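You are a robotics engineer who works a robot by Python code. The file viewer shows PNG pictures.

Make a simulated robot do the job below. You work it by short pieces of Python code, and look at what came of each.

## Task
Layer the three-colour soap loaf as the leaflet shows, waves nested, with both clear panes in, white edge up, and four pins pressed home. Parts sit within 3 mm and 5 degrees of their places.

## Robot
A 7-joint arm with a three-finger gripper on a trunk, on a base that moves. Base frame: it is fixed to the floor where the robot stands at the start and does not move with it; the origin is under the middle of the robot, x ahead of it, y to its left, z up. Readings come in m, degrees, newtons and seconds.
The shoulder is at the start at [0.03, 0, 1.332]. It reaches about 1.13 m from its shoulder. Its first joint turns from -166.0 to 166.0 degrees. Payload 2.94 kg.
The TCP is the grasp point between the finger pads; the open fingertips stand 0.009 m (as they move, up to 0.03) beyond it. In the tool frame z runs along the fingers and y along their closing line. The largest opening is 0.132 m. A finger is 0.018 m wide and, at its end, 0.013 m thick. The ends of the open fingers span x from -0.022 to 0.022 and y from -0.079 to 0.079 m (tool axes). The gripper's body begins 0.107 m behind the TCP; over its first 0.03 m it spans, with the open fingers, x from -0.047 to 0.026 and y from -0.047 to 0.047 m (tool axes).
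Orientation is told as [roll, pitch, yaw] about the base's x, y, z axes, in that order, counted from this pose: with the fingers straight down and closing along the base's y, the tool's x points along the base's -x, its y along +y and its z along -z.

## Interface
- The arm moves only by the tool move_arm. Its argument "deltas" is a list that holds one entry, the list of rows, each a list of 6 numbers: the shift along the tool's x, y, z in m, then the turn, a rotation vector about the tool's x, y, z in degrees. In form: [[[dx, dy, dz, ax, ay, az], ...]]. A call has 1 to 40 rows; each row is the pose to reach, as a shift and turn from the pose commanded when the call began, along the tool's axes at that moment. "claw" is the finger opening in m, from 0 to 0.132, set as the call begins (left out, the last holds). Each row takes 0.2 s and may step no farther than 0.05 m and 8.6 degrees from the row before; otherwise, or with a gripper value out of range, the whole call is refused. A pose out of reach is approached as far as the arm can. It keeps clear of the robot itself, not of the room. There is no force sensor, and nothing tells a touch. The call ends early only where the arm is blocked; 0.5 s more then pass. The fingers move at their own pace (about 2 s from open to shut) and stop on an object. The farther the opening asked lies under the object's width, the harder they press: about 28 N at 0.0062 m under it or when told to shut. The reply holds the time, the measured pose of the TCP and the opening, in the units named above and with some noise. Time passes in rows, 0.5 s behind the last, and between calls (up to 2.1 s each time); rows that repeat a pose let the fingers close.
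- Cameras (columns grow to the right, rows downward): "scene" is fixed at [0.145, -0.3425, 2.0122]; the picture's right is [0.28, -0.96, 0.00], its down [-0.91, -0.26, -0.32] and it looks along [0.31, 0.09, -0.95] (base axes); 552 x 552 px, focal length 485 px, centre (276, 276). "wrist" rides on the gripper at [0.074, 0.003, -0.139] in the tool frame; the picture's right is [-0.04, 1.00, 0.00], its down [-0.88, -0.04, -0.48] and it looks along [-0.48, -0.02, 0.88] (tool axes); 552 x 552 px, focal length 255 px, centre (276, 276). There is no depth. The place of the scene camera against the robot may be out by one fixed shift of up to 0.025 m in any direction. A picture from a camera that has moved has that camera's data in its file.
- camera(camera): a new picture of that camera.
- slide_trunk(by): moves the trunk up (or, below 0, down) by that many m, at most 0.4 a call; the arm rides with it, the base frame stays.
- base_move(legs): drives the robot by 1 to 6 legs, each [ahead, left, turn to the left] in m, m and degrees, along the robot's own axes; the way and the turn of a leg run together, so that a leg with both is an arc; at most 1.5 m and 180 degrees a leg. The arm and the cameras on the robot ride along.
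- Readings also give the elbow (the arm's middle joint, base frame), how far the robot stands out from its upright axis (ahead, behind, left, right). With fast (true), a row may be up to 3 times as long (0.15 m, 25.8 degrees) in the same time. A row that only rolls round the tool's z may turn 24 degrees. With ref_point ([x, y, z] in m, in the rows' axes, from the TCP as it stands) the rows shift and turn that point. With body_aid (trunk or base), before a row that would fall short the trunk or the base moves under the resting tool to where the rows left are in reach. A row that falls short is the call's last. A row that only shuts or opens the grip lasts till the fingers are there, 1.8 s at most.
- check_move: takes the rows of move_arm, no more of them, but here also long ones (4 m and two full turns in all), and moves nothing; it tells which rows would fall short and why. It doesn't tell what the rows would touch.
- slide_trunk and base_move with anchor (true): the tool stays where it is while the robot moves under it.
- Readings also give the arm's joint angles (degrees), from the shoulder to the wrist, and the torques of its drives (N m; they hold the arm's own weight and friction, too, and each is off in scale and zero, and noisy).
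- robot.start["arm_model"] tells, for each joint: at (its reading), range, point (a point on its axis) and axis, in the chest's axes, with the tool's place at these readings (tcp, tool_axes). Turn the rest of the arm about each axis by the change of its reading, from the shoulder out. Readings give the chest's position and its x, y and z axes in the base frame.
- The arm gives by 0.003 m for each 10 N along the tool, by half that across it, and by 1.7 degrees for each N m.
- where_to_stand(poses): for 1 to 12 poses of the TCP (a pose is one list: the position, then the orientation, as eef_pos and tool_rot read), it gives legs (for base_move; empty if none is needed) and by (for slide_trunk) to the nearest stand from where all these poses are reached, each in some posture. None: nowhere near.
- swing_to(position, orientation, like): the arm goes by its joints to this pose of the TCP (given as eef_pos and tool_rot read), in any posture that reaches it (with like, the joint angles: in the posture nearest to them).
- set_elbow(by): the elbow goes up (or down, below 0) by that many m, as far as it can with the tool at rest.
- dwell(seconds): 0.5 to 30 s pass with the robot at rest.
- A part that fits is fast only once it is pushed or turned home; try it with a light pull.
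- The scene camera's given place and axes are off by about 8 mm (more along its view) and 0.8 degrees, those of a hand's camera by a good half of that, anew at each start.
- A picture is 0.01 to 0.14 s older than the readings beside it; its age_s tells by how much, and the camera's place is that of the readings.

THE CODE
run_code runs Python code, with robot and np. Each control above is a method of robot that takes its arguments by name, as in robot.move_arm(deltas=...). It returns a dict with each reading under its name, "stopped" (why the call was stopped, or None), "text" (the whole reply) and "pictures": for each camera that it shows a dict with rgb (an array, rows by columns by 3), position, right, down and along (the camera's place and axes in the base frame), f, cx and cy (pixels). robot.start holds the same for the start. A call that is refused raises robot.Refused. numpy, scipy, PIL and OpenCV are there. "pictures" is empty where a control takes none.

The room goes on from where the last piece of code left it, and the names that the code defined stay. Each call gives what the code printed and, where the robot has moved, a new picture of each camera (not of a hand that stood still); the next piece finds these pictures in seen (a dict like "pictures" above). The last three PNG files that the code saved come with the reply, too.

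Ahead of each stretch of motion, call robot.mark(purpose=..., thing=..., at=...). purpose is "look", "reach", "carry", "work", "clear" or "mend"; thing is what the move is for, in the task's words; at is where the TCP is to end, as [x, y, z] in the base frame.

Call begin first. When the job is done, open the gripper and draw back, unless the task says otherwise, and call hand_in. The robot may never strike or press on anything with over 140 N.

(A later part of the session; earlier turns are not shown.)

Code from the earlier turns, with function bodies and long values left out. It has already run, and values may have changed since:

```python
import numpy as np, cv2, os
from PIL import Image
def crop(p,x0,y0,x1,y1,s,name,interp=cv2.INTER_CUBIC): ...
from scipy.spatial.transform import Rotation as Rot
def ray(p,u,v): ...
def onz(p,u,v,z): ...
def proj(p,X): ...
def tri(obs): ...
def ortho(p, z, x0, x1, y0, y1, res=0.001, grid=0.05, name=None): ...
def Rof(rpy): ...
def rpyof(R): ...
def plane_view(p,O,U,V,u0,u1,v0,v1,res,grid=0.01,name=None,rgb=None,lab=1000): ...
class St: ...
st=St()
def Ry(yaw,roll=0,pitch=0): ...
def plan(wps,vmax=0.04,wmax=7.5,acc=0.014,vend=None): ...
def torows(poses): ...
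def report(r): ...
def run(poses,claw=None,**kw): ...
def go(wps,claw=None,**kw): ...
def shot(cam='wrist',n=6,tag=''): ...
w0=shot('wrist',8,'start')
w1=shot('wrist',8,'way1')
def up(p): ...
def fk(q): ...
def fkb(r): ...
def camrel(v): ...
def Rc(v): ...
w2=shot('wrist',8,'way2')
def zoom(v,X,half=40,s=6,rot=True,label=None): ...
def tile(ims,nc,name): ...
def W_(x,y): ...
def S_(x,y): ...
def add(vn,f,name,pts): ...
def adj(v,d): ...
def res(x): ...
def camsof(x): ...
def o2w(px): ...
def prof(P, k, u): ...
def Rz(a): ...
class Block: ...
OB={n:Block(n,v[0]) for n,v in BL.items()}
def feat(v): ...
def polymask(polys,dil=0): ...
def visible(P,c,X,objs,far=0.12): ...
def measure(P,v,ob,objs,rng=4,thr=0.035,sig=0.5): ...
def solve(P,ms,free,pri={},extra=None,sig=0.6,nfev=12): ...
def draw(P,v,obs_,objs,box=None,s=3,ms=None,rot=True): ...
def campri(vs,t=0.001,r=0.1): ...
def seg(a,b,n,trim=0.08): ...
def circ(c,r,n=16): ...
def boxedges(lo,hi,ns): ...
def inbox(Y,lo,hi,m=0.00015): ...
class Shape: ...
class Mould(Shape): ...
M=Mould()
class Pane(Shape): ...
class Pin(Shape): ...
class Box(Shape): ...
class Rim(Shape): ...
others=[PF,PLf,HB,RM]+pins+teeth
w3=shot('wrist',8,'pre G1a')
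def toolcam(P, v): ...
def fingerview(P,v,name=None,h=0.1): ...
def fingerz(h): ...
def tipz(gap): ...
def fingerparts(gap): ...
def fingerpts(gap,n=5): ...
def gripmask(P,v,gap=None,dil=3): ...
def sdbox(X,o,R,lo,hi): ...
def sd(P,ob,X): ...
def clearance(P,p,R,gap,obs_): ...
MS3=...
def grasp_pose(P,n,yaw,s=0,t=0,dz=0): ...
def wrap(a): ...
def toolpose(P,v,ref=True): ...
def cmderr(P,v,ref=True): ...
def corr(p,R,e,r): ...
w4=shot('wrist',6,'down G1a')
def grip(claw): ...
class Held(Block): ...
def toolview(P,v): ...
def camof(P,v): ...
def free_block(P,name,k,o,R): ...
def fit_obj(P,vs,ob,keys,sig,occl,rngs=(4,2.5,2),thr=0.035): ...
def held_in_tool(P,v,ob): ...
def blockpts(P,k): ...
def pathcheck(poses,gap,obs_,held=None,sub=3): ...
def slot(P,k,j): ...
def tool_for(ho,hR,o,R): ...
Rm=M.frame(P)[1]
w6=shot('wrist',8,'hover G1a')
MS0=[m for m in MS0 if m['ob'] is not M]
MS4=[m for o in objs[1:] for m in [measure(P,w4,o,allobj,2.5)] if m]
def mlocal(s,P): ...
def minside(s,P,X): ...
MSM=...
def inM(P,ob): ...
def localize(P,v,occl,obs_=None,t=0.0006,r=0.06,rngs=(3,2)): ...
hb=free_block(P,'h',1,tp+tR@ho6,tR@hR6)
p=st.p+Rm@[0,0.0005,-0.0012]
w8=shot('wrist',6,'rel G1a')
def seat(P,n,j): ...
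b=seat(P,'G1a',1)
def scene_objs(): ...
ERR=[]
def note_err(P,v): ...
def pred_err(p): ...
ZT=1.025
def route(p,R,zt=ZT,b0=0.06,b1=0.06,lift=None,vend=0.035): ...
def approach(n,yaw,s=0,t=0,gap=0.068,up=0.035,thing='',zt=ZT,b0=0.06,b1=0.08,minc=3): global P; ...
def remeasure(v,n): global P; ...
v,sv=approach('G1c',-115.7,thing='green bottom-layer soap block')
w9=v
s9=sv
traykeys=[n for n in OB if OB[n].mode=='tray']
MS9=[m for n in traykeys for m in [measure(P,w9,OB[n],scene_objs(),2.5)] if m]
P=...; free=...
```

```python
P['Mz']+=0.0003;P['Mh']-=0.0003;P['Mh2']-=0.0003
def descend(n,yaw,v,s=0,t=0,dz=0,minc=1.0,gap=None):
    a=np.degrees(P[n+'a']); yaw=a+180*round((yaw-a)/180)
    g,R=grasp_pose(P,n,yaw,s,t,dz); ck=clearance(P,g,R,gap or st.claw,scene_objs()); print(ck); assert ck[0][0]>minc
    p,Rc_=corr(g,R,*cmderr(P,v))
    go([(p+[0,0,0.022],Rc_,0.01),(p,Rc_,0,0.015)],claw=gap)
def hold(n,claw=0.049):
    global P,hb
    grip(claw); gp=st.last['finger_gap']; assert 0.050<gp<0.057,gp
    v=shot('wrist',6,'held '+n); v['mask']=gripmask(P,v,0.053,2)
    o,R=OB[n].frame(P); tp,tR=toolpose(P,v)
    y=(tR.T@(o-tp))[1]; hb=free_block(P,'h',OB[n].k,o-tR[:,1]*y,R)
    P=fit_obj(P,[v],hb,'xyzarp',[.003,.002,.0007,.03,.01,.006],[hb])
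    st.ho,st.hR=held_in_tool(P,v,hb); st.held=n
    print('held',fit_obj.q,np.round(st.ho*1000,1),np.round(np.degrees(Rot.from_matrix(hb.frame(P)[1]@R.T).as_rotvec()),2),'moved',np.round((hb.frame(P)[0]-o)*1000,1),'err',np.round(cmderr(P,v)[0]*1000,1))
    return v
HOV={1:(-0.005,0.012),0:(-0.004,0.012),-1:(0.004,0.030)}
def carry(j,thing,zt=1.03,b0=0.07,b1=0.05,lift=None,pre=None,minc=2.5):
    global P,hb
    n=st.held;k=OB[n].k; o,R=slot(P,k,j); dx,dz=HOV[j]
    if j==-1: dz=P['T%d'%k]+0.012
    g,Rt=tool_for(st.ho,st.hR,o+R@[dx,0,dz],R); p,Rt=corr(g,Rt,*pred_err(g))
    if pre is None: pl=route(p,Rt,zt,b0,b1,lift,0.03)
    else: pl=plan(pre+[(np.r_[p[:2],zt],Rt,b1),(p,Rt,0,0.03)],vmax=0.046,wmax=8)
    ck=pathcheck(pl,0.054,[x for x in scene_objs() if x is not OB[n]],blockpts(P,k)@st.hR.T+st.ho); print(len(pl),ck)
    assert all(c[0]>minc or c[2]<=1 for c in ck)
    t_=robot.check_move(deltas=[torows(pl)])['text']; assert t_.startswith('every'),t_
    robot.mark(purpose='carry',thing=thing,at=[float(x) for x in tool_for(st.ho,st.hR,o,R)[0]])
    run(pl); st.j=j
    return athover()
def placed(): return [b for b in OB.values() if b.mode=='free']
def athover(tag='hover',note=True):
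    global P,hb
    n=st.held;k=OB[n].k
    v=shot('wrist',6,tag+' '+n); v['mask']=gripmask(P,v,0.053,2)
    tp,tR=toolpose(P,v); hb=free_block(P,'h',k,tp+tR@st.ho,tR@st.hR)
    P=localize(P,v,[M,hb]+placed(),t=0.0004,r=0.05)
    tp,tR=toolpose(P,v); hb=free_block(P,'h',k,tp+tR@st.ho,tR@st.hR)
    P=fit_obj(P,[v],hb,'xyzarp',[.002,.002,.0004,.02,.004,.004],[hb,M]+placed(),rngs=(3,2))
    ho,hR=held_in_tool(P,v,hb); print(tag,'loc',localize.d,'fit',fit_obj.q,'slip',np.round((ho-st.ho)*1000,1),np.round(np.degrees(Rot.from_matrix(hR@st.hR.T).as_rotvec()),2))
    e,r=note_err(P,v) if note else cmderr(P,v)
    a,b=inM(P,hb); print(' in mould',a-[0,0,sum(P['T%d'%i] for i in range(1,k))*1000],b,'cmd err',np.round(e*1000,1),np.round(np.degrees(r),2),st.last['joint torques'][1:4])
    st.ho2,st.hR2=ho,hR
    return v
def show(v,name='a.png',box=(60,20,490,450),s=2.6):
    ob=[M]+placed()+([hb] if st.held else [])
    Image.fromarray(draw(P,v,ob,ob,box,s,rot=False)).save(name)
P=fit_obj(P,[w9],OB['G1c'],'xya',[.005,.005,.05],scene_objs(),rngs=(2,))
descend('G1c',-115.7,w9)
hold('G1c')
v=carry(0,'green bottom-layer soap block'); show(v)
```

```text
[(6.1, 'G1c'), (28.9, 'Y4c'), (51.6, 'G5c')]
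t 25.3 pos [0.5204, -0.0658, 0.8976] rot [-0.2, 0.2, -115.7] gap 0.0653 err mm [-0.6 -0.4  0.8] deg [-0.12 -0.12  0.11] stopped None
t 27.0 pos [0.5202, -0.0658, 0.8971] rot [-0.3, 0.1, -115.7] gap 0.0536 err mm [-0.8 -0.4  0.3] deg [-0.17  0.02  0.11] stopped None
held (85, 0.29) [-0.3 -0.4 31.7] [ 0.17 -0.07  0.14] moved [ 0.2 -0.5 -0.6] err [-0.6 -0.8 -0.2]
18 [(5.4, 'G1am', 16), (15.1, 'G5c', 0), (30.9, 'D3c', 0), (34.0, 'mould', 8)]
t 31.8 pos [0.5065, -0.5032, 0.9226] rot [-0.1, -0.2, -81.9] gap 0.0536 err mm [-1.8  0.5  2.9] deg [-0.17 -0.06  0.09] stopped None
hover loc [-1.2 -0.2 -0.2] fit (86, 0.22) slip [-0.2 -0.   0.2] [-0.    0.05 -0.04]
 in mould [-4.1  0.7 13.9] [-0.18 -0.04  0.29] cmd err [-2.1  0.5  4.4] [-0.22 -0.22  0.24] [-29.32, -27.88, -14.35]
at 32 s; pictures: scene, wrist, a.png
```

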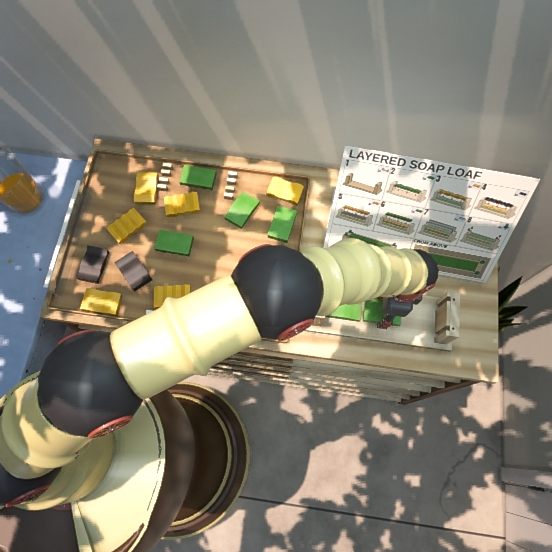

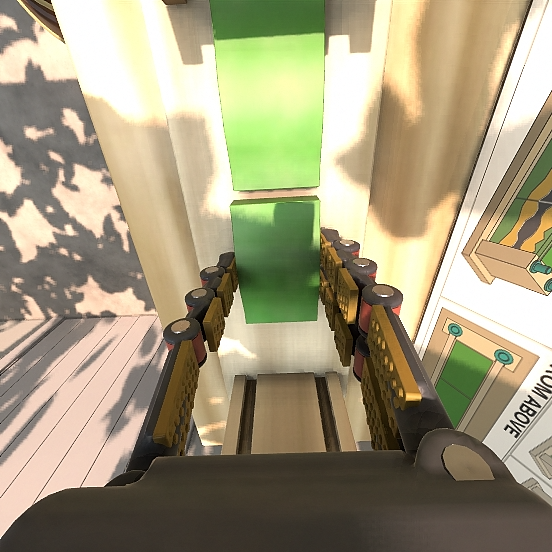

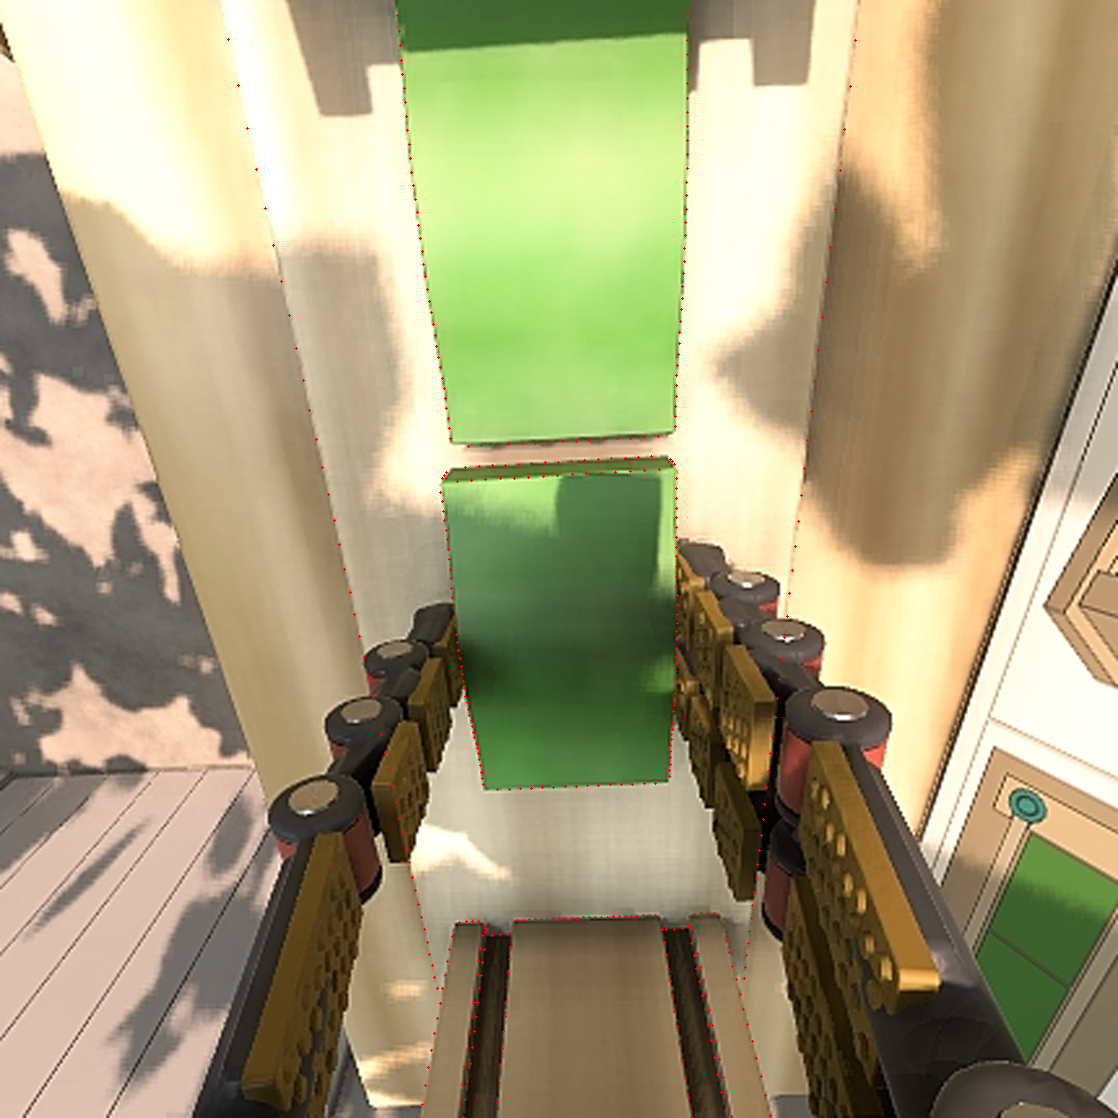

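```python
_plan0=plan
def plan(wps,vmax=0.04,wmax=7.5,acc=0.014,soft=1.1):
    P_=[st.p]+[np.array(w[0],float) for w in wps]; Rr=[st.R]+[w[1] for w in wps]
    B=[0]+[w[2] if len(w)>2 else 0 for w in wps]; V=[w[3] if len(w)>3 else vmax for w in wps]
    k=vmax/np.radians(wmax); n=len(wps)
    RV=[Rot.from_matrix(Rr[i+1]@Rr[i].T).as_rotvec() for i in range(n)]
    L=np.array([np.hypot(np.linalg.norm(P_[i+1]-P_[i]),np.linalg.norm(RV[i])*k)+1e-9 for i in range(n)])
    def pose(i,t): return P_[i]+(P_[i+1]-P_[i])*t, Rot.from_rotvec(RV[i]*t).as_matrix()@Rr[i]
    def mix(a,b,t):
        rv=Rot.from_matrix(b[1]@a[1].T).as_rotvec()
        return a[0]+(b[0]-a[0])*t, Rot.from_rotvec(rv*t).as_matrix()@a[1]
    fr=[]
    for i in range(n):
        a=B[i]/L[i] if i>0 else 0; b=B[i+1]/L[i] if i<n-1 else 0
        s=max(1,(a+b)/0.999); fr.append((a/s,b/s))
    dense=[]; vl=[]
    for i in range(n):
        t0=fr[i][0]; t1=1-fr[i][1]
        for t in np.linspace(t0,t1,max(12,int((t1-t0)*L[i]/0.001))): dense.append(pose(i,t)); vl.append(V[i])
        if i<n-1 and B[i+1]>0:
            a=pose(i,t1); c=pose(i,1); b=pose(i+1,fr[i+1][0])
            for t in np.linspace(0,1,80)[1:-1]:
                dense.append(mix(mix(a,c,t),mix(c,b,t),t)); vl.append(V[i]*(1-t)+V[i+1]*t)
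    DP=np.array([d[0] for d in dense]); DR=Rot.from_matrix(np.array([d[1] for d in dense]))
    ds=np.maximum(np.linalg.norm(np.diff(DP,axis=0),axis=1),(DR[1:]*DR[:-1].inv()).magnitude()*k)+1e-9
    v=np.array(vl,float); v[0]=min(v[0],0.002); v[-1]=min(v[-1],0.001)
    if soft: v=np.minimum(v,0.0006+soft*np.r_[np.cumsum(ds[::-1])[::-1],0])
    for i in range(1,len(v)): v[i]=min(v[i],np.sqrt(v[i-1]**2+2*acc*ds[i-1]))
    for i in range(len(v)-2,-1,-1): v[i]=min(v[i],np.sqrt(v[i+1]**2+2*acc*ds[i]))
    T=np.r_[0,np.cumsum(ds*2/(v[1:]+v[:-1]))]
    N=max(1,int(np.ceil(T[-1]))); out=[]
    for t in np.linspace(0,T[-1],N+1)[1:]:
        f=np.interp(t,T,np.arange(len(T))); i=min(int(f),len(T)-2)
        out.append(mix(dense[i],dense[i+1],f-i))
    out[-1]=(P_[-1],Rr[-1])
    return out
def target(P,k,j):
    o,R=slot(P,k,j)
    below=[b for b in placed() if b.k==k-1 and b.j==j]
    if below:   # nest lengthwise on the block below
        x=(R.T@(below[0].frame(P)[0]-o))[0]; o=o+R[:,0]*np.clip(x,-0.0012,0.0012)*0.6
    return o,R
def setdown(v,press=0.0005,e=None,off=(0,0)):
    k=OB[st.held].k; o,R=target(P,k,st.j); e0,r=cmderr(P,v)
    if e is None: e=0.5*e0+0.5*pred_err(st.p)[0]
    ho=np.r_[st.ho2[:2],st.ho[2]]
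    p,Rt=corr(*tool_for(ho,st.hR2,o+R@[off[0],off[1],-press],R),e,r)
    h=st.p[2]-p[2]
    if st.j==-1: w=[(p+[0,0,h-0.006],Rt,0.004,0.01),(p,Rt,0,0.010)]
    else: w=[(p+[0,0,h-0.005],Rt,0.004,0.01),(p,Rt,0,0.008)]
    pl=plan(w); print(len(pl)); run(pl)
    return athover('set',False)
v=setdown(v); show(v)
```

```text
4
t 32.8 pos [0.5076, -0.5012, 0.9105] rot [-0.1, -0.1, -82.4] gap 0.0536 err mm [-0.8 -1.5  5. ] deg [-0.33 -0.14 -0.12] stopped None
set loc [-0.8 -0.1  0.6] fit (71, 0.24) slip [-0.1 -0.1  0.2] [-0.    0.04 -0.07]
 in mould [-1.  -1.4  0.6] [-0.04 -0.27 -0.32] cmd err [-0.3 -0.3  5.1] [-0.27 -0.15 -0.11] [-28.09, -24.83, -11.64]
at 33 s; pictures: scene, wrist, a.png
```

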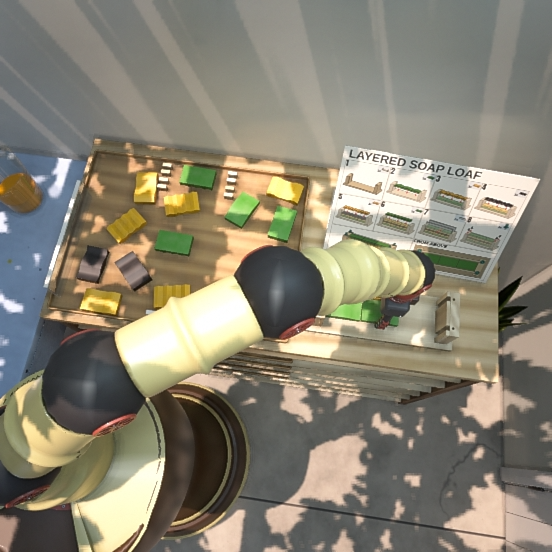

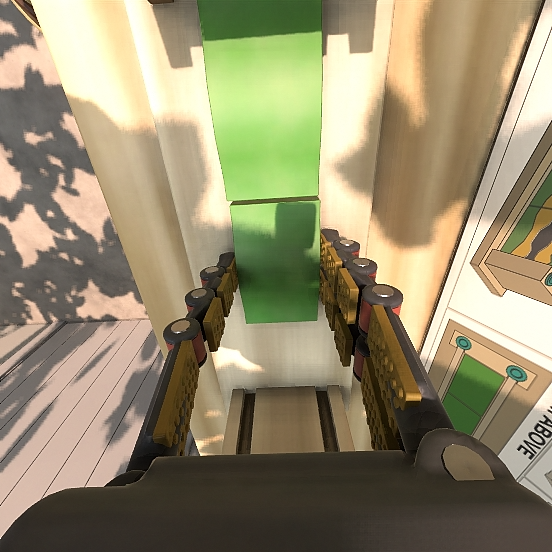

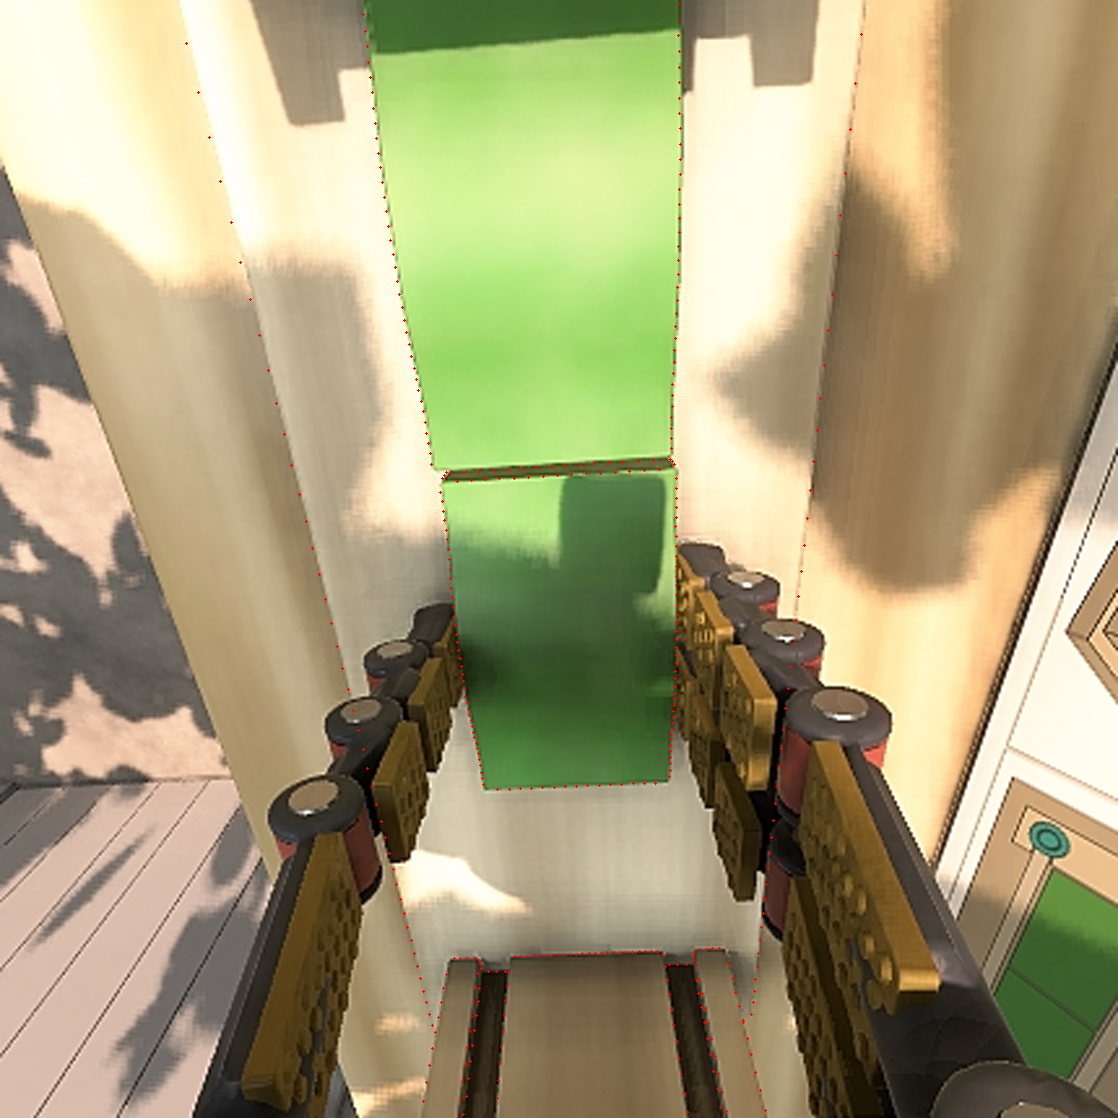

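```python
Rm=M.frame(P)[1]
def nudge(dx,dy,dz=0,da=0):
    run([(st.p+M.frame(P)[1]@[dx,dy,dz],Rz(np.radians(da))@st.R)]); return athover('nudge',False)
v=nudge(0.0008,0.0013,0.0006,0.25)
print(st.last['text'])
```

```text
t 33.3 pos [0.5065, -0.4999, 0.9104] rot [-0.1, -0.1, -82.4] gap 0.0536 err mm [-0.5 -0.8  4.3] deg [-0.33 -0.14 -0.37] stopped None
nudge loc [-0.3 -0.1  0.6] fit (70, 0.22) slip [-0.1 -0.   0.2] [-0.    0.06 -0.09]
 in mould [-0.3 -0.5  0.8] [-0.16 -0.3  -0.16] cmd err [ 0.  -0.4  4.7] [-0.23 -0.27 -0.23] [-27.7, -24.66, -11.46]
t: 33.3
eef_pos: [0.5065, -0.4999, 0.9104]
tool_rot: [-0.1, -0.1, -82.4]
finger_gap: 0.0536
joint angles: [46.4, 49.4, 28.6, 63.9, -0.1, 37.8, 36.1]
joint torques: [-0.47, -27.7, -24.66, -11.46, 0.1, 0.63, -0.02]
elbow: [0.3072, -0.2871, 1.4835]
joints allow a turn about the tool's z of: [130.0, -200.0]
trunk travel left (down, up): [-0.395, 0.145]
robot x, y, heading: [-0.0022, 0.0044, -0.0]
stands out: [0.574, 0.27, 0.27, 0.566]
chest position: [0.006, -0.0049, 1.3303]
chest axes: [[1.0, 0.0, -0.0046], [0.0, 1.0, 0.0034], [0.0046, -0.0034, 1.0]]
at 33 s; pictures: scene, wrist
```

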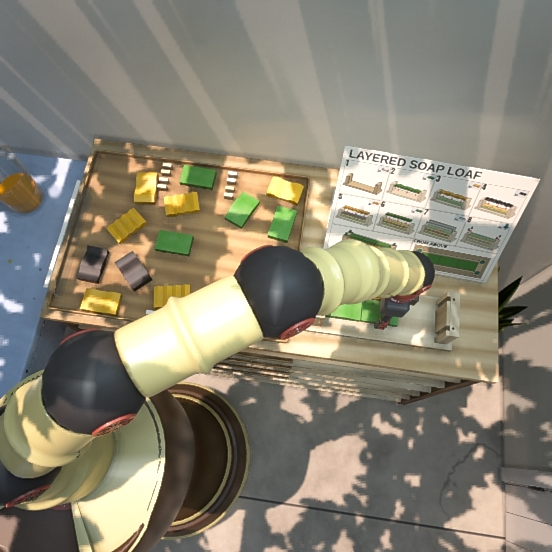

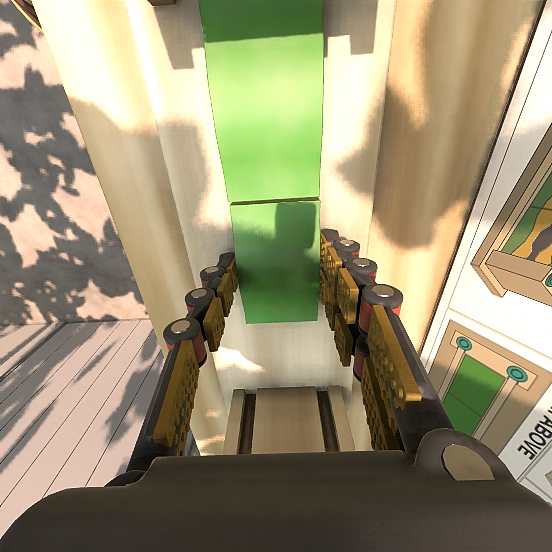

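```python
def release(gap=0.066,thing='soap block'):
    global P
    n=st.held; robot.mark(purpose='clear',thing=thing,at=[float(x) for x in st.p+[0,0,0.08]])
    grip(gap); st.held=None
    v=shot('wrist',6,'rel '+n); v['mask']=gripmask(P,v,None,2)
    o,R=hb.frame(P); b=seat(P,n,st.j); P[b.name+'x'],P[b.name+'y']=o[:2]
    P=localize(P,v,[M]+placed(),t=0.0004,r=0.05)
    P=fit_obj(P,[v],b,'xyza',[.002,.002,.0005,.02],[M]+placed(),rngs=(3,2))
    a,r=inM(P,b); print('released',n,'loc',localize.d,fit_obj.q,a-[0,0,sum(P['T%d'%i] for i in range(1,b.k))*1000],r,'cmd err',np.round(note_err(P,v)[0]*1000,1))
    return v
P['Mz']+=0.0004;P['Mh']-=0.0004;P['Mh2']-=0.0004
for s in(0.012,0.015,0.018):
    for t in(0,-0.002): print(s,t,clearance(P,*grasp_pose(P,'G1b',-15.6,s,t),0.066,scene_objs()))
release(thing='green bottom-layer soap block')
v,sv=approach('G1b',-15.6,0.015,-0.001,thing='green bottom-layer soap block')
remeasure(v,'G1b')
def showpre(v,sv):
    Image.fromarray(draw(P,v,scene_objs(),scene_objs(),(40,20,510,420),2.4,rot=False)).save('a.png')
    Image.fromarray(draw(P,sv,[M]+placed(),[M]+placed(),(295,265,470,360),6)).save('b.png')
showpre(v,sv)
```

```text
0.012 0 [(0.9, 'K7'), (6.0, 'G1b'), (19.7, 'K6')]
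0.012 -0.002 [(1.7, 'K7'), (4.0, 'G1b'), (20.4, 'K6')]
0.015 0 [(3.6, 'K7'), (6.0, 'G1b'), (22.2, 'K6')]
0.015 -0.002 [(4.0, 'G1b'), (4.4, 'K7'), (23.0, 'K6')]
0.018 0 [(6.0, 'G1b'), (6.3, 'K7'), (24.8, 'K6')]
0.018 -0.002 [(4.0, 'G1b'), (7.2, 'K7'), (25.5, 'K6')]
t 34.3 pos [0.5059, -0.4996, 0.9083] rot [-0.2, 0.0, -81.8] gap 0.0657 err mm [-1.1 -0.5  2.2] deg [-0.25 -0.03  0.23] stopped None
released G1c loc [ 0.  -0.1 -0.2] (104, 0.27) [ 0.  -0.1  0.4] [0.   0.   0.13] cmd err [-0.9  0.   3.3]
19 [(6.2, 'G1cm', 0), (18.6, 'G1b', 18), (20.0, 'K7', 18), (23.9, 'G1am', 0)]
t 39.1 pos [0.6673, -0.0888, 0.9361] rot [0.1, 0.3, -15.8] gap 0.0657 err mm [-3.1 -0.3  3.9] deg [-0.11  0.05 -0.11] stopped None
G1b shift mm [ 0.3 -0.1] deg -0.07 fit (129, 0.18) cmd err [-1.7  1.   3.4] [-0.01 -0.22 -0.11]
at 39 s; pictures: scene, wrist, a.png, b.png
```

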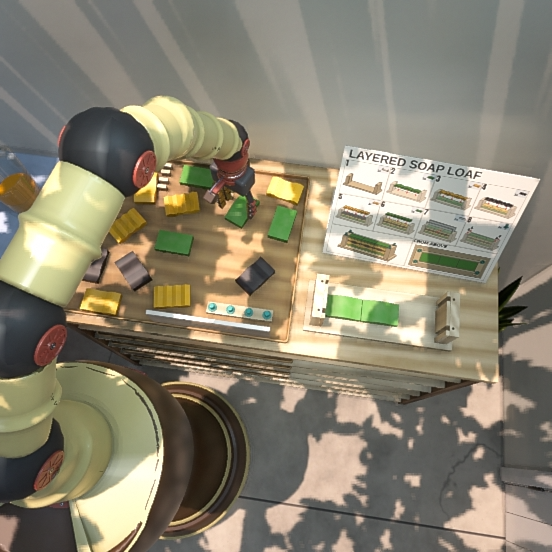

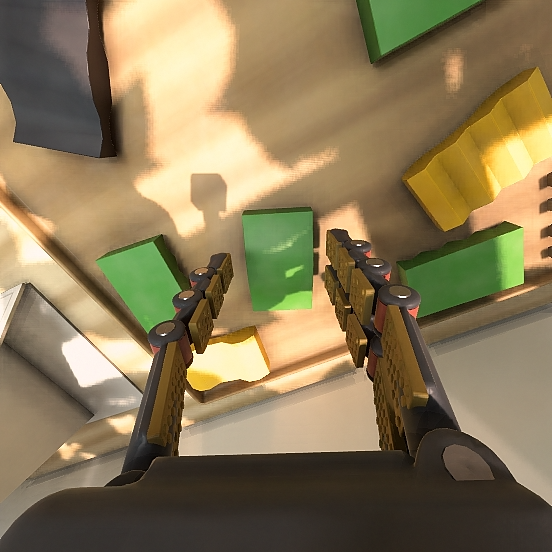

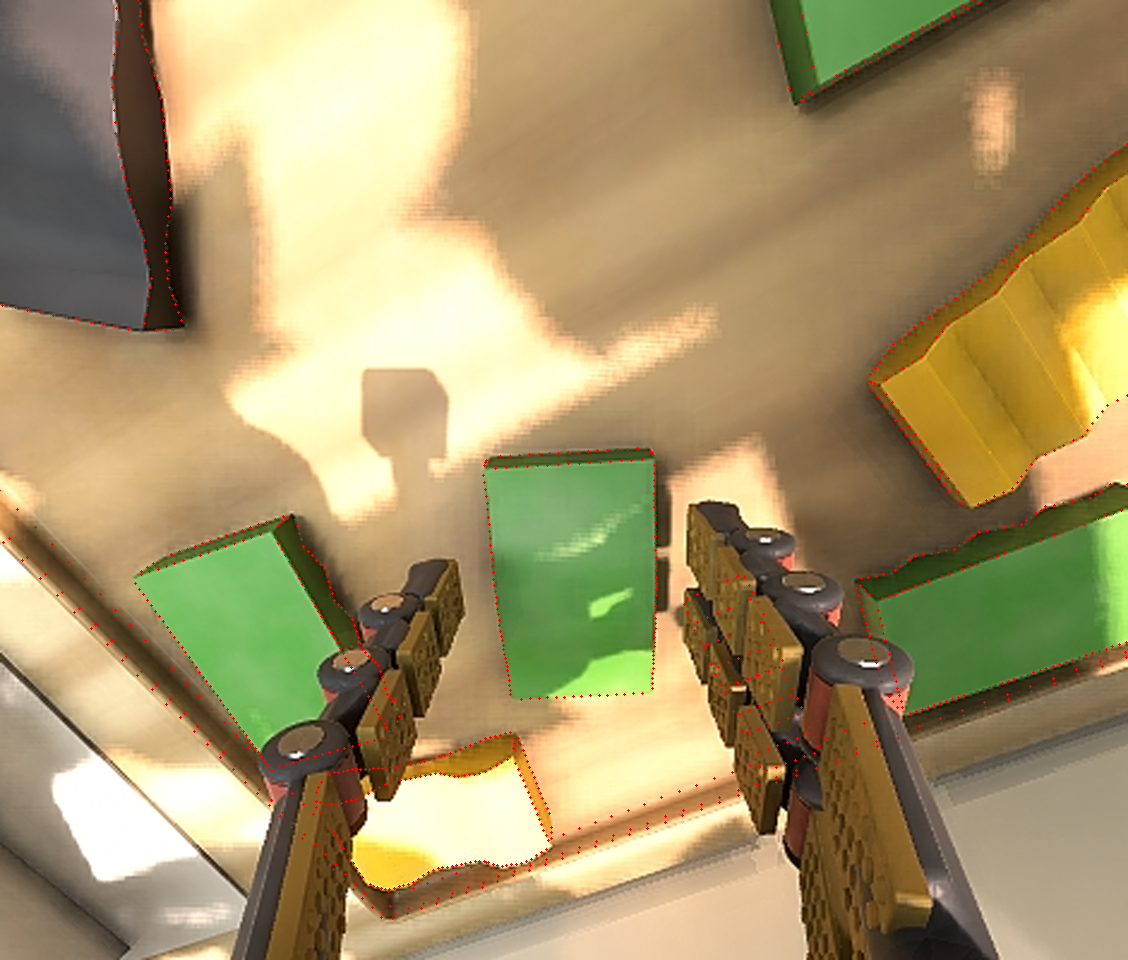

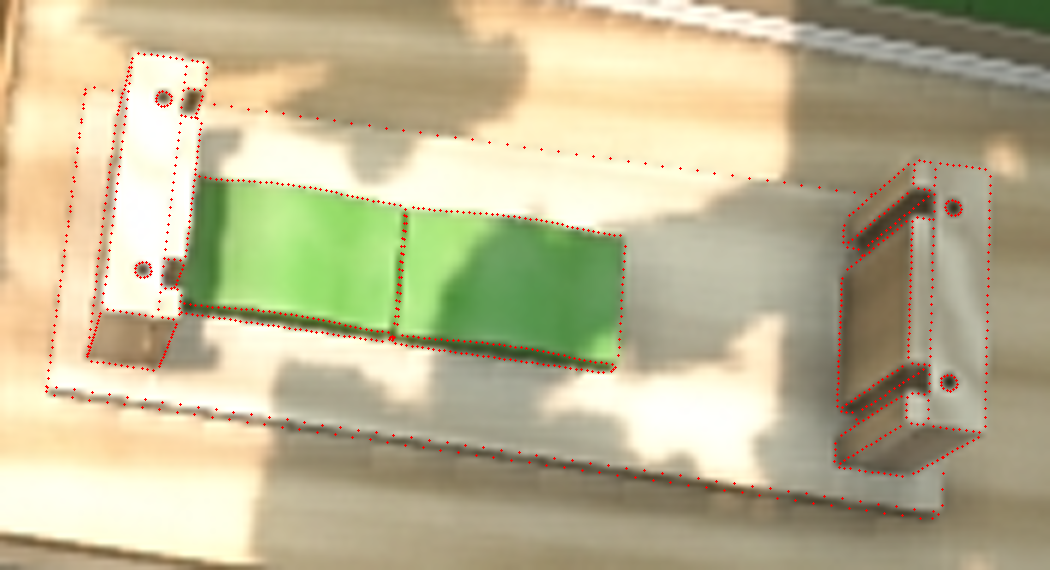

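```python
descend('G1b',-15.6,v,0.017,-0.001,dz=0.0005)
hold('G1b')
v=carry(-1,'green bottom-layer soap block'); show(v)
```

```text
[(5.1, 'G1b'), (5.5, 'K7'), (24.1, 'K6')]
t 40.6 pos [0.6667, -0.0894, 0.8961] rot [0.1, 0.3, -15.8] gap 0.0657 err mm [-2.9 -0.3  1. ] deg [ 0.17  0.04 -0.17] stopped None
t 42.0 pos [0.6668, -0.0895, 0.8963] rot [-0.5, 0.0, -15.9] gap 0.0538 err mm [-2.8 -0.4  1.2] deg [-0.49 -0.09 -0.27] stopped None
held (87, 0.2) [-16.6  -0.4  31. ] [-0.05  0.07  0.13] moved [-0.4 -1.9 -0.4] err [-1.4  0.5  0.8]
21 [(1.9, 'G1cm', 20), (5.3, 'mould', 16), (6.5, 'K7', 0), (23.2, 'K6', 0)]
Traceback (most recent call last):
  File "code36", line 4, in <module>
    v=carry(-1,'green bottom-layer soap block'); show(v)
  File "code32", line 27, in carry
    assert all(c[0]>minc or c[2]<=1 for c in ck)
           ~~~^^^^^^^^^^^^^^^^^^^^^^^^^^^^^^^^^^
AssertionError
at 42 s; pictures: scene, wrist
```

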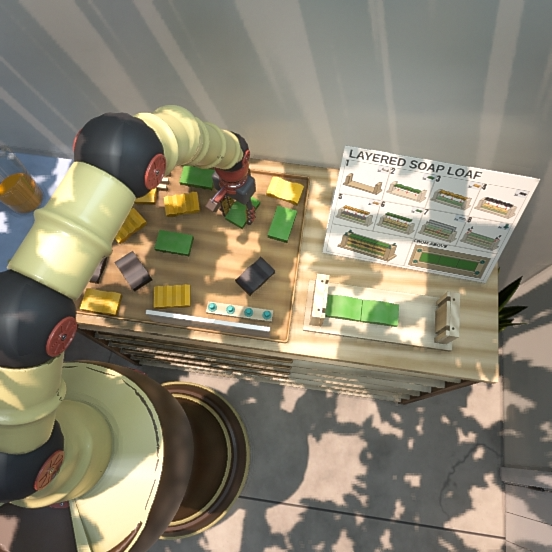

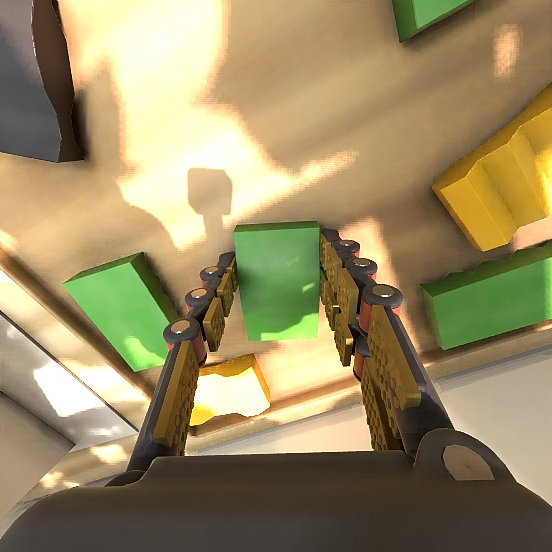

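```python
_sd0=sd
def sd(P,ob,X):
    if isinstance(ob,Block):
        o,R=ob.frame(P); Y=(X-o)@R; u=np.clip(2*Y[:,0]/P['L'],-1,1)
        q=np.c_[np.abs(Y[:,0])-P['L']/2,np.abs(Y[:,1])-P['W']/2,Y[:,2]-P['T%d'%ob.k]-prof(P,ob.k,u)]
        return np.linalg.norm(np.maximum(q,0),axis=1)+np.minimum(q.max(1),0)
    return _sd0(P,ob,X)
_pc0=pathcheck
def pathcheck(poses,gap,obs_,held=None,sub=3):
    p0=st.p; st.p=p0+pred_err(p0)[0]
    try: return _pc0([(p+pred_err(p)[0],R) for p,R in poses],gap,obs_,held,sub)
    finally: st.p=p0
v=carry(-1,'green bottom-layer soap block'); show(v)
```

```text
21 [(5.9, 'mould', 20), (7.8, 'K7', 0), (11.7, 'G1cm', 20), (22.9, 'K6', 1)]
t 47.1 pos [0.5162, -0.5697, 0.9356] rot [0.0, 0.0, -82.4] gap 0.0538 err mm [-1.5 -0.7  2.9] deg [-0.24 -0.16 -0.02] stopped None
hover loc [-0.1 -0.2  0.7] fit (87, 0.26) slip [-0.1 -0.  -0. ] [ 0.   -0.02  0.05]
 in mould [-87.3   0.6  26.3] [-0.33  0.08 -0.29] cmd err [-1.9 -0.6  3.1] [-0.33 -0.27  0.02] [-31.43, -29.05, -15.65]
at 47 s; pictures: scene, wrist, a.png
```

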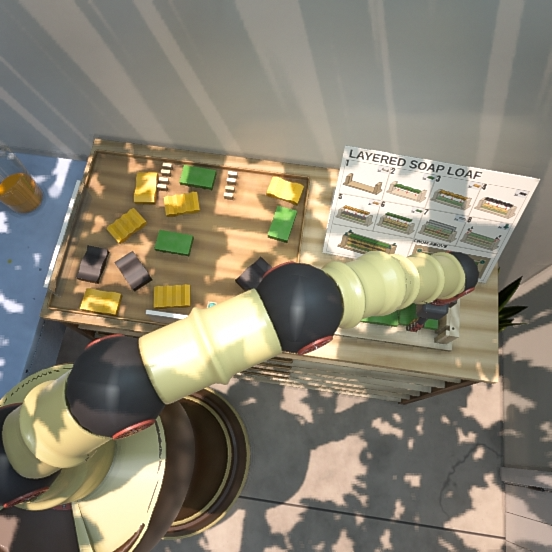

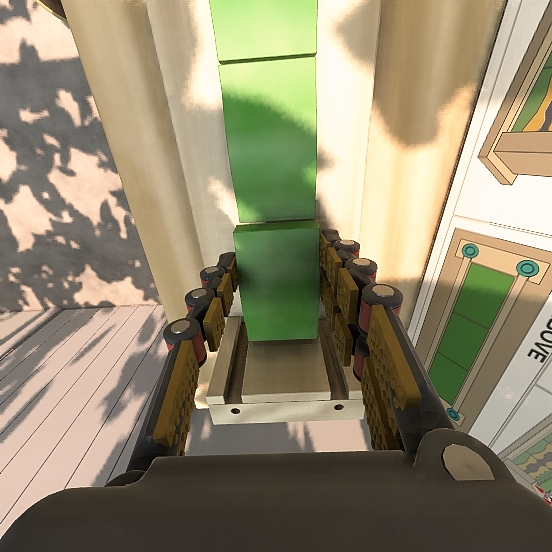

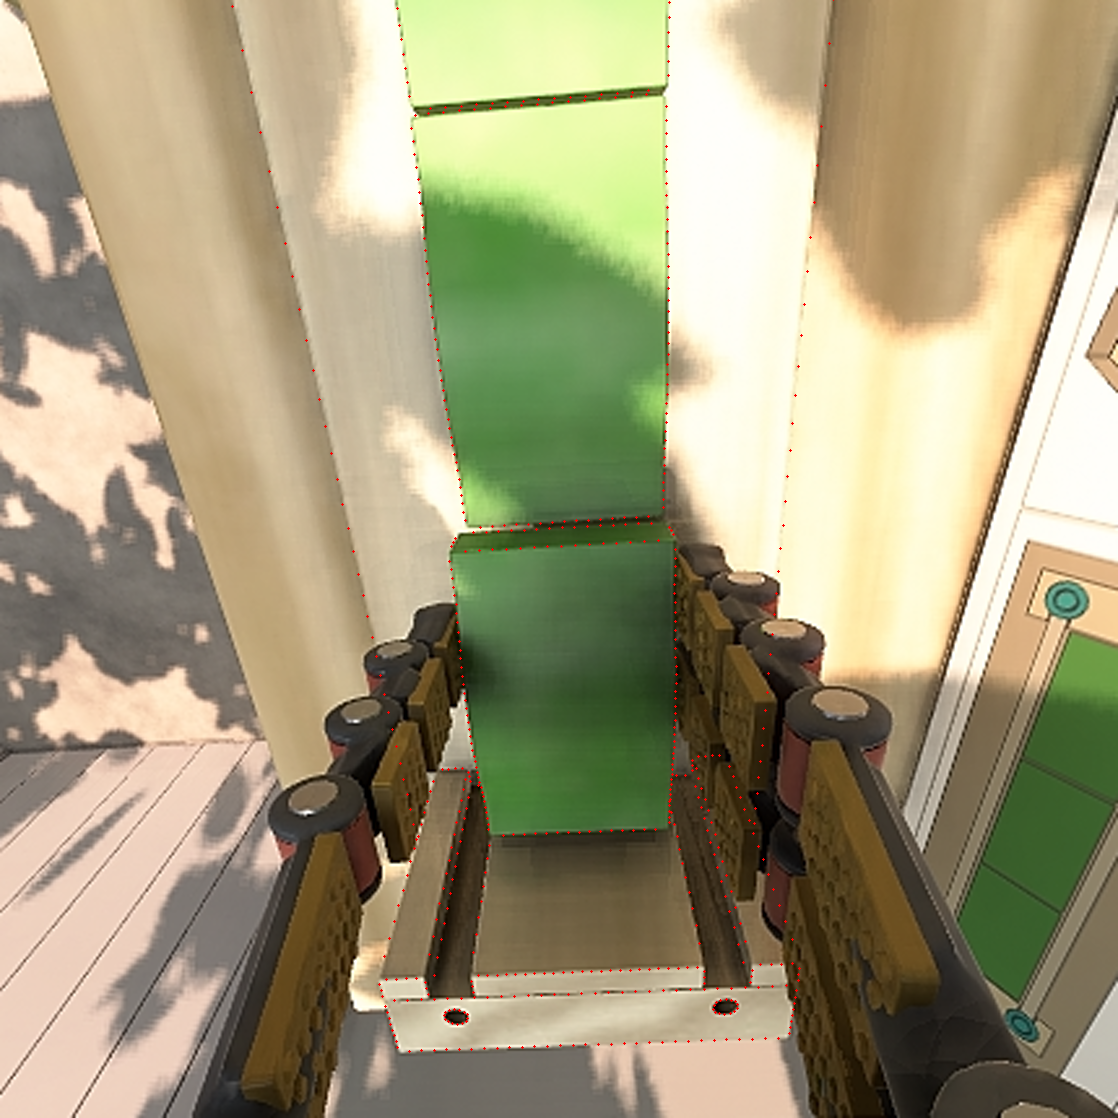

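```python
v=setdown(v,press=0.0002,off=(0,0.0003)); show(v)
```

```text
5
t 48.6 pos [0.5163, -0.5712, 0.909] rot [-0.2, 0.0, -81.8] gap 0.0538 err mm [-2.   1.   2.9] deg [-0.36 -0.08  0.29] stopped None
set loc [-1.3 -0.1  0.2] fit (66, 0.17) slip [-0.1 -0.  -0. ] [-0.    0.01 -0.08]
 in mould [-87.8  -0.9   1.3] [-0.25 -0.17  0.42] cmd err [-1.1  2.2  4.8] [-0.21 -0.26  0.31] [-31.24, -29.56, -15.71]
at 49 s; pictures: scene, wrist, a.png
```

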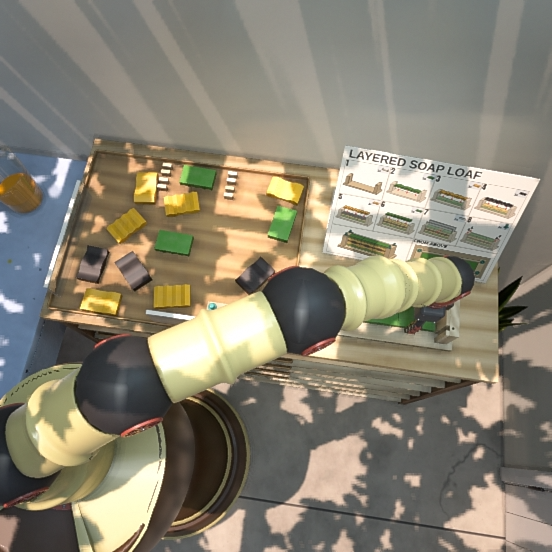

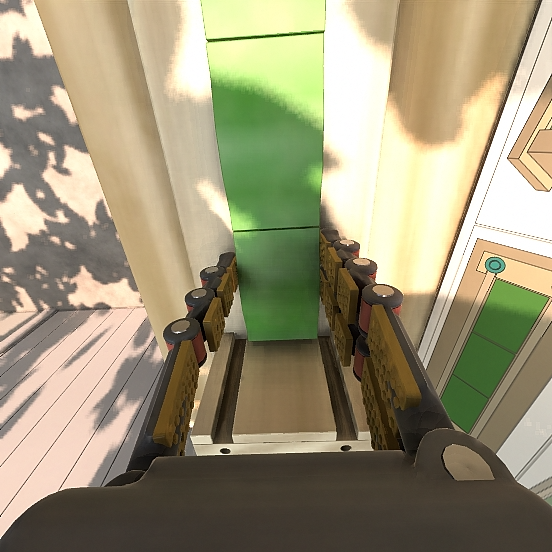

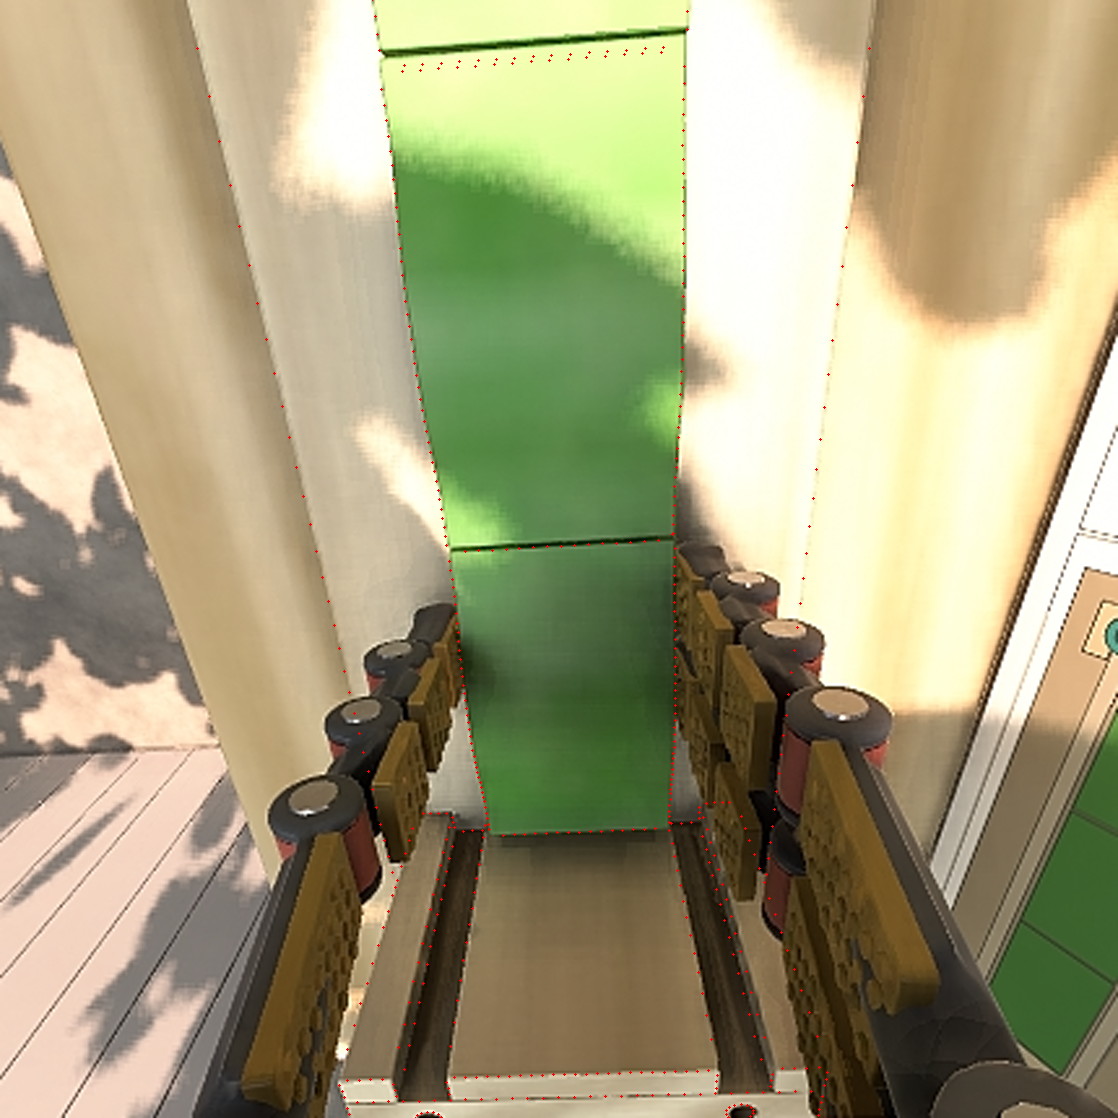

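```python
for l in st.log[-9:]:
    r=l['r']; p,R=fkb(r); print(r['t'],np.round((np.array(r['eef_pos'])-l['p'])*1000,1),'fk',np.round((p-l['p'])*1000,1),r['joint angles'],r['chest position'],r['chest axes'][2],r['joint torques'][:4])
print(seen['wrist']['position']-v['position'],seen['wrist']['age_s'],v['age_s'])
qs=[robot.camera(camera='wrist')['pictures']['wrist'] for i in range(4)]
for q in qs: print(q['position'],q['age_s'])
for vv in st.views:
    if vv['cam']=='wrist': print(vv['idx'],vv['tag'],vv['age_s'],np.round(cmderr(P,vv,False)[0]*1000,1),np.round(cmderr(P,vv)[0]*1000,1))
a=v['rgb'].astype(int)-qs[-1]['rgb']; crop(np.clip(128+a*2,0,255).astype(np.uint8),100,0,450,460,2,'a.png')
```

```text
31.8 [-1.8  0.5  2.9] fk [-4.7  3.3  6.4] [46.6, 48.2, 28.5, 64.5, -0.1, 38.4, 35.3] [0.006, -0.0049, 1.3303] [0.0046, -0.0034, 1.0] [-1.29, -29.32, -27.88, -14.35]
32.8 [-0.8 -1.5  5. ] fk [-3.1  0.4  8.7] [46.4, 49.6, 28.5, 63.6, -0.2, 38.0, 36.1] [0.0055, -0.0046, 1.3304] [0.0043, -0.0032, 1.0] [-0.44, -28.09, -24.83, -11.64]
33.3 [-0.5 -0.8  4.3] fk [-2.2  0.9  7.8] [46.4, 49.4, 28.6, 63.9, -0.1, 37.8, 36.1] [0.006, -0.0049, 1.3303] [0.0046, -0.0034, 1.0] [-0.47, -27.7, -24.66, -11.46]
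34.3 [-1.1 -0.5  2.2] fk [-3.2  1.6  5.6] [46.4, 49.5, 28.7, 63.9, -0.2, 37.7, 35.5] [0.0061, -0.005, 1.3303] [0.0047, -0.0035, 1.0] [-0.74, -29.43, -27.18, -13.18]
39.1 [-3.1 -0.3  3.9] fk [-4.9  3.2  5.4] [8.0, 40.5, 32.6, 72.7, 0.2, 34.0, 7.6] [0.0077, 0.0008, 1.3295] [0.006, 0.0002, 1.0] [-0.12, -27.53, -25.94, -12.36]
40.6 [-2.9 -0.3  1. ] fk [-4.4  2.5  3.1] [8.1, 45.2, 31.7, 71.5, 0.2, 31.4, 7.5] [0.0079, 0.0008, 1.3295] [0.0062, 0.0001, 1.0] [-0.35, -27.22, -26.08, -12.13]
42.0 [-2.8 -0.4  1.2] fk [-5.4  2.9  2.3] [7.9, 45.2, 31.8, 71.5, -0.6, 31.4, 8.4] [0.0078, 0.0008, 1.3295] [0.0061, 0.0002, 1.0] [-0.75, -27.35, -26.16, -12.53]
47.1 [-1.5 -0.7  2.9] fk [-4.5  1.9  7.4] [49.6, 55.8, 22.2, 55.3, 0.0, 46.2, 32.8] [0.0054, -0.0047, 1.3306] [0.0048, -0.0041, 1.0] [-0.88, -31.43, -29.05, -15.65]
48.6 [-2.   1.   2.9] fk [-3.9  3.8  7.4] [49.6, 59.0, 21.9, 53.2, 0.0, 45.7, 32.2] [0.0054, -0.0047, 1.3306] [0.0048, -0.0041, 1.0] [-0.22, -31.24, -29.56, -15.71]
[0. 0. 0.] 0.042 0.042
[ 0.5113 -0.4965  1.0504] 0.042
[ 0.5113 -0.4965  1.0504] 0.042
[ 0.5113 -0.4965  1.0504] 0.042
[ 0.5113 -0.4965  1.0504] 0.042
0 start 0.039 [-0.8 -0.  -0. ] [-0.5  0.4  0.6]
2 way1 0.044 [-4.3  2.7  1.3] [-4.1  2.3  1.8]
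4 way2 0.043 [-0.2  0.4  0.7] [-0.7  0.8  0.4]
6 pre G1a 0.047 [-0.3  1.8 -0.7] [-0.2  1.6 -1.1]
8 down G1a 0.049 [-1.7  0.8 -0.8] [-1.6  0.6 -0.7]
9 held G1a 0.035 [-1.8  0.2 -0.7] [-1.8  0.2 -0.7]
10 hover G1a 0.027 [-1.4  0.4  3. ] [-1.5  0.3  2.5]
12 set G1a 0.045 [-0.7  1.1  4.3] [-0.9  1.2  4.1]
13 rel G1a 0.031 [-1.  -0.5  2.9] [-1.2  0.1  2.6]
14 pre G1c 0.054 [-1.2 -0.1  1. ] [-1.3 -0.3  1.3]
16 held G1c 0.025 [-0.6 -0.8 -0.2] [-0.6 -0.8 -0.2]
17 hover G1c 0.032 [-0.6  0.6  4.6] [-2.1  0.5  4.4]
18 set G1c 0.034 [ 0.6 -0.2  4.5] [-0.3 -0.3  5.1]
19 nudge G1c 0.035 [ 0.4 -0.3  4.1] [ 0.  -0.4  4.7]
20 rel G1c 0.036 [-0.9  0.1  3.5] [-0.9  0.   3.3]
21 pre G1b 0.044 [-1.7  1.   3.4] [-1.7  1.   3.4]
23 held G1b 0.049 [-1.4  0.5  0.8] [-1.4  0.5  0.8]
24 hover G1b 0.023 [-1.8 -0.3  2.4] [-1.9 -0.6  3.1]
25 set G1b 0.042 [0.4 2.2 4.6] [-1.1  2.2  4.8]
at 49 s; pictures: a.png
```

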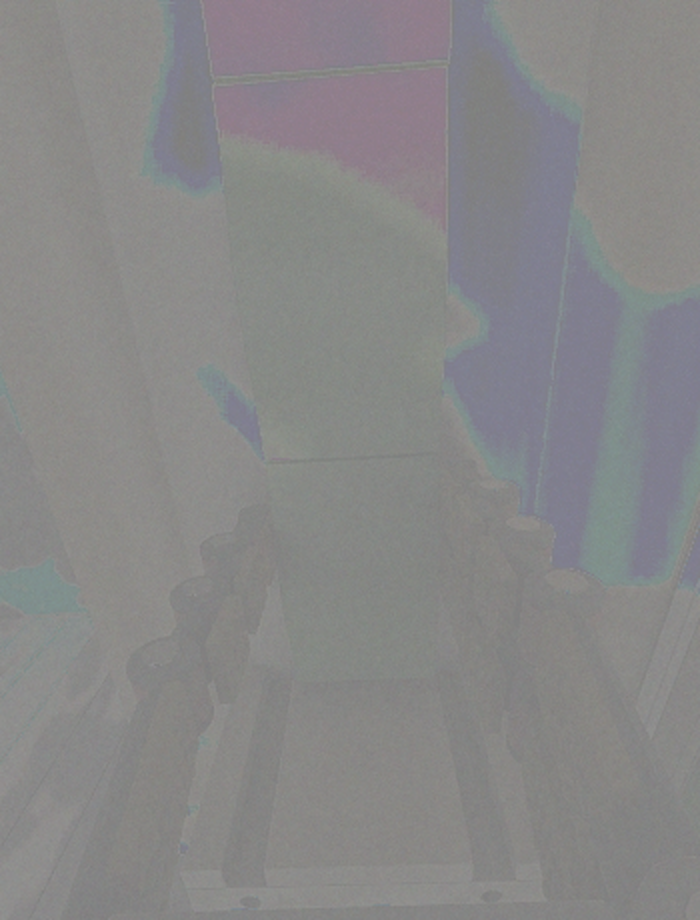

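```python
v25=v
for n in('G1a','G1c'):
    b=OB[n]; P[b.name+'x']+=0.0024*Rm[0,0]; P[b.name+'y']+=0.0024*Rm[1,0]
def fit_placed(vs,names=None,sxy=.002):
    global P
    for n in names or [n for n in OB if OB[n].mode=='free']:
        b=OB[n]; oc=[M]+placed()+([hb] if st.held else [])
        try: P=fit_obj(P,vs,b,'xyza',[sxy,sxy,.0003,.02],oc,rngs=(2.5,1.8)); q=fit_obj.q
        except Exception as ex: q='unseen'
        a,r=inM(P,b); print(n,q,a-[0,0,sum(P['T%d'%i] for i in range(1,b.k))*1000],r)
fit_placed([v25],['G1c'])
Image.fromarray(draw(P,v25,placed()+[hb],[M,hb]+placed(),(190,10,340,260),5,rot=False)).save('a.png')
crop(v25,190,10,340,260,5,'b.png')
```

```text
G1c (108, 0.27) [ 2.  -0.4  0.9] [0.  0.  0.2]
at 49 s; pictures: a.png, b.png
```

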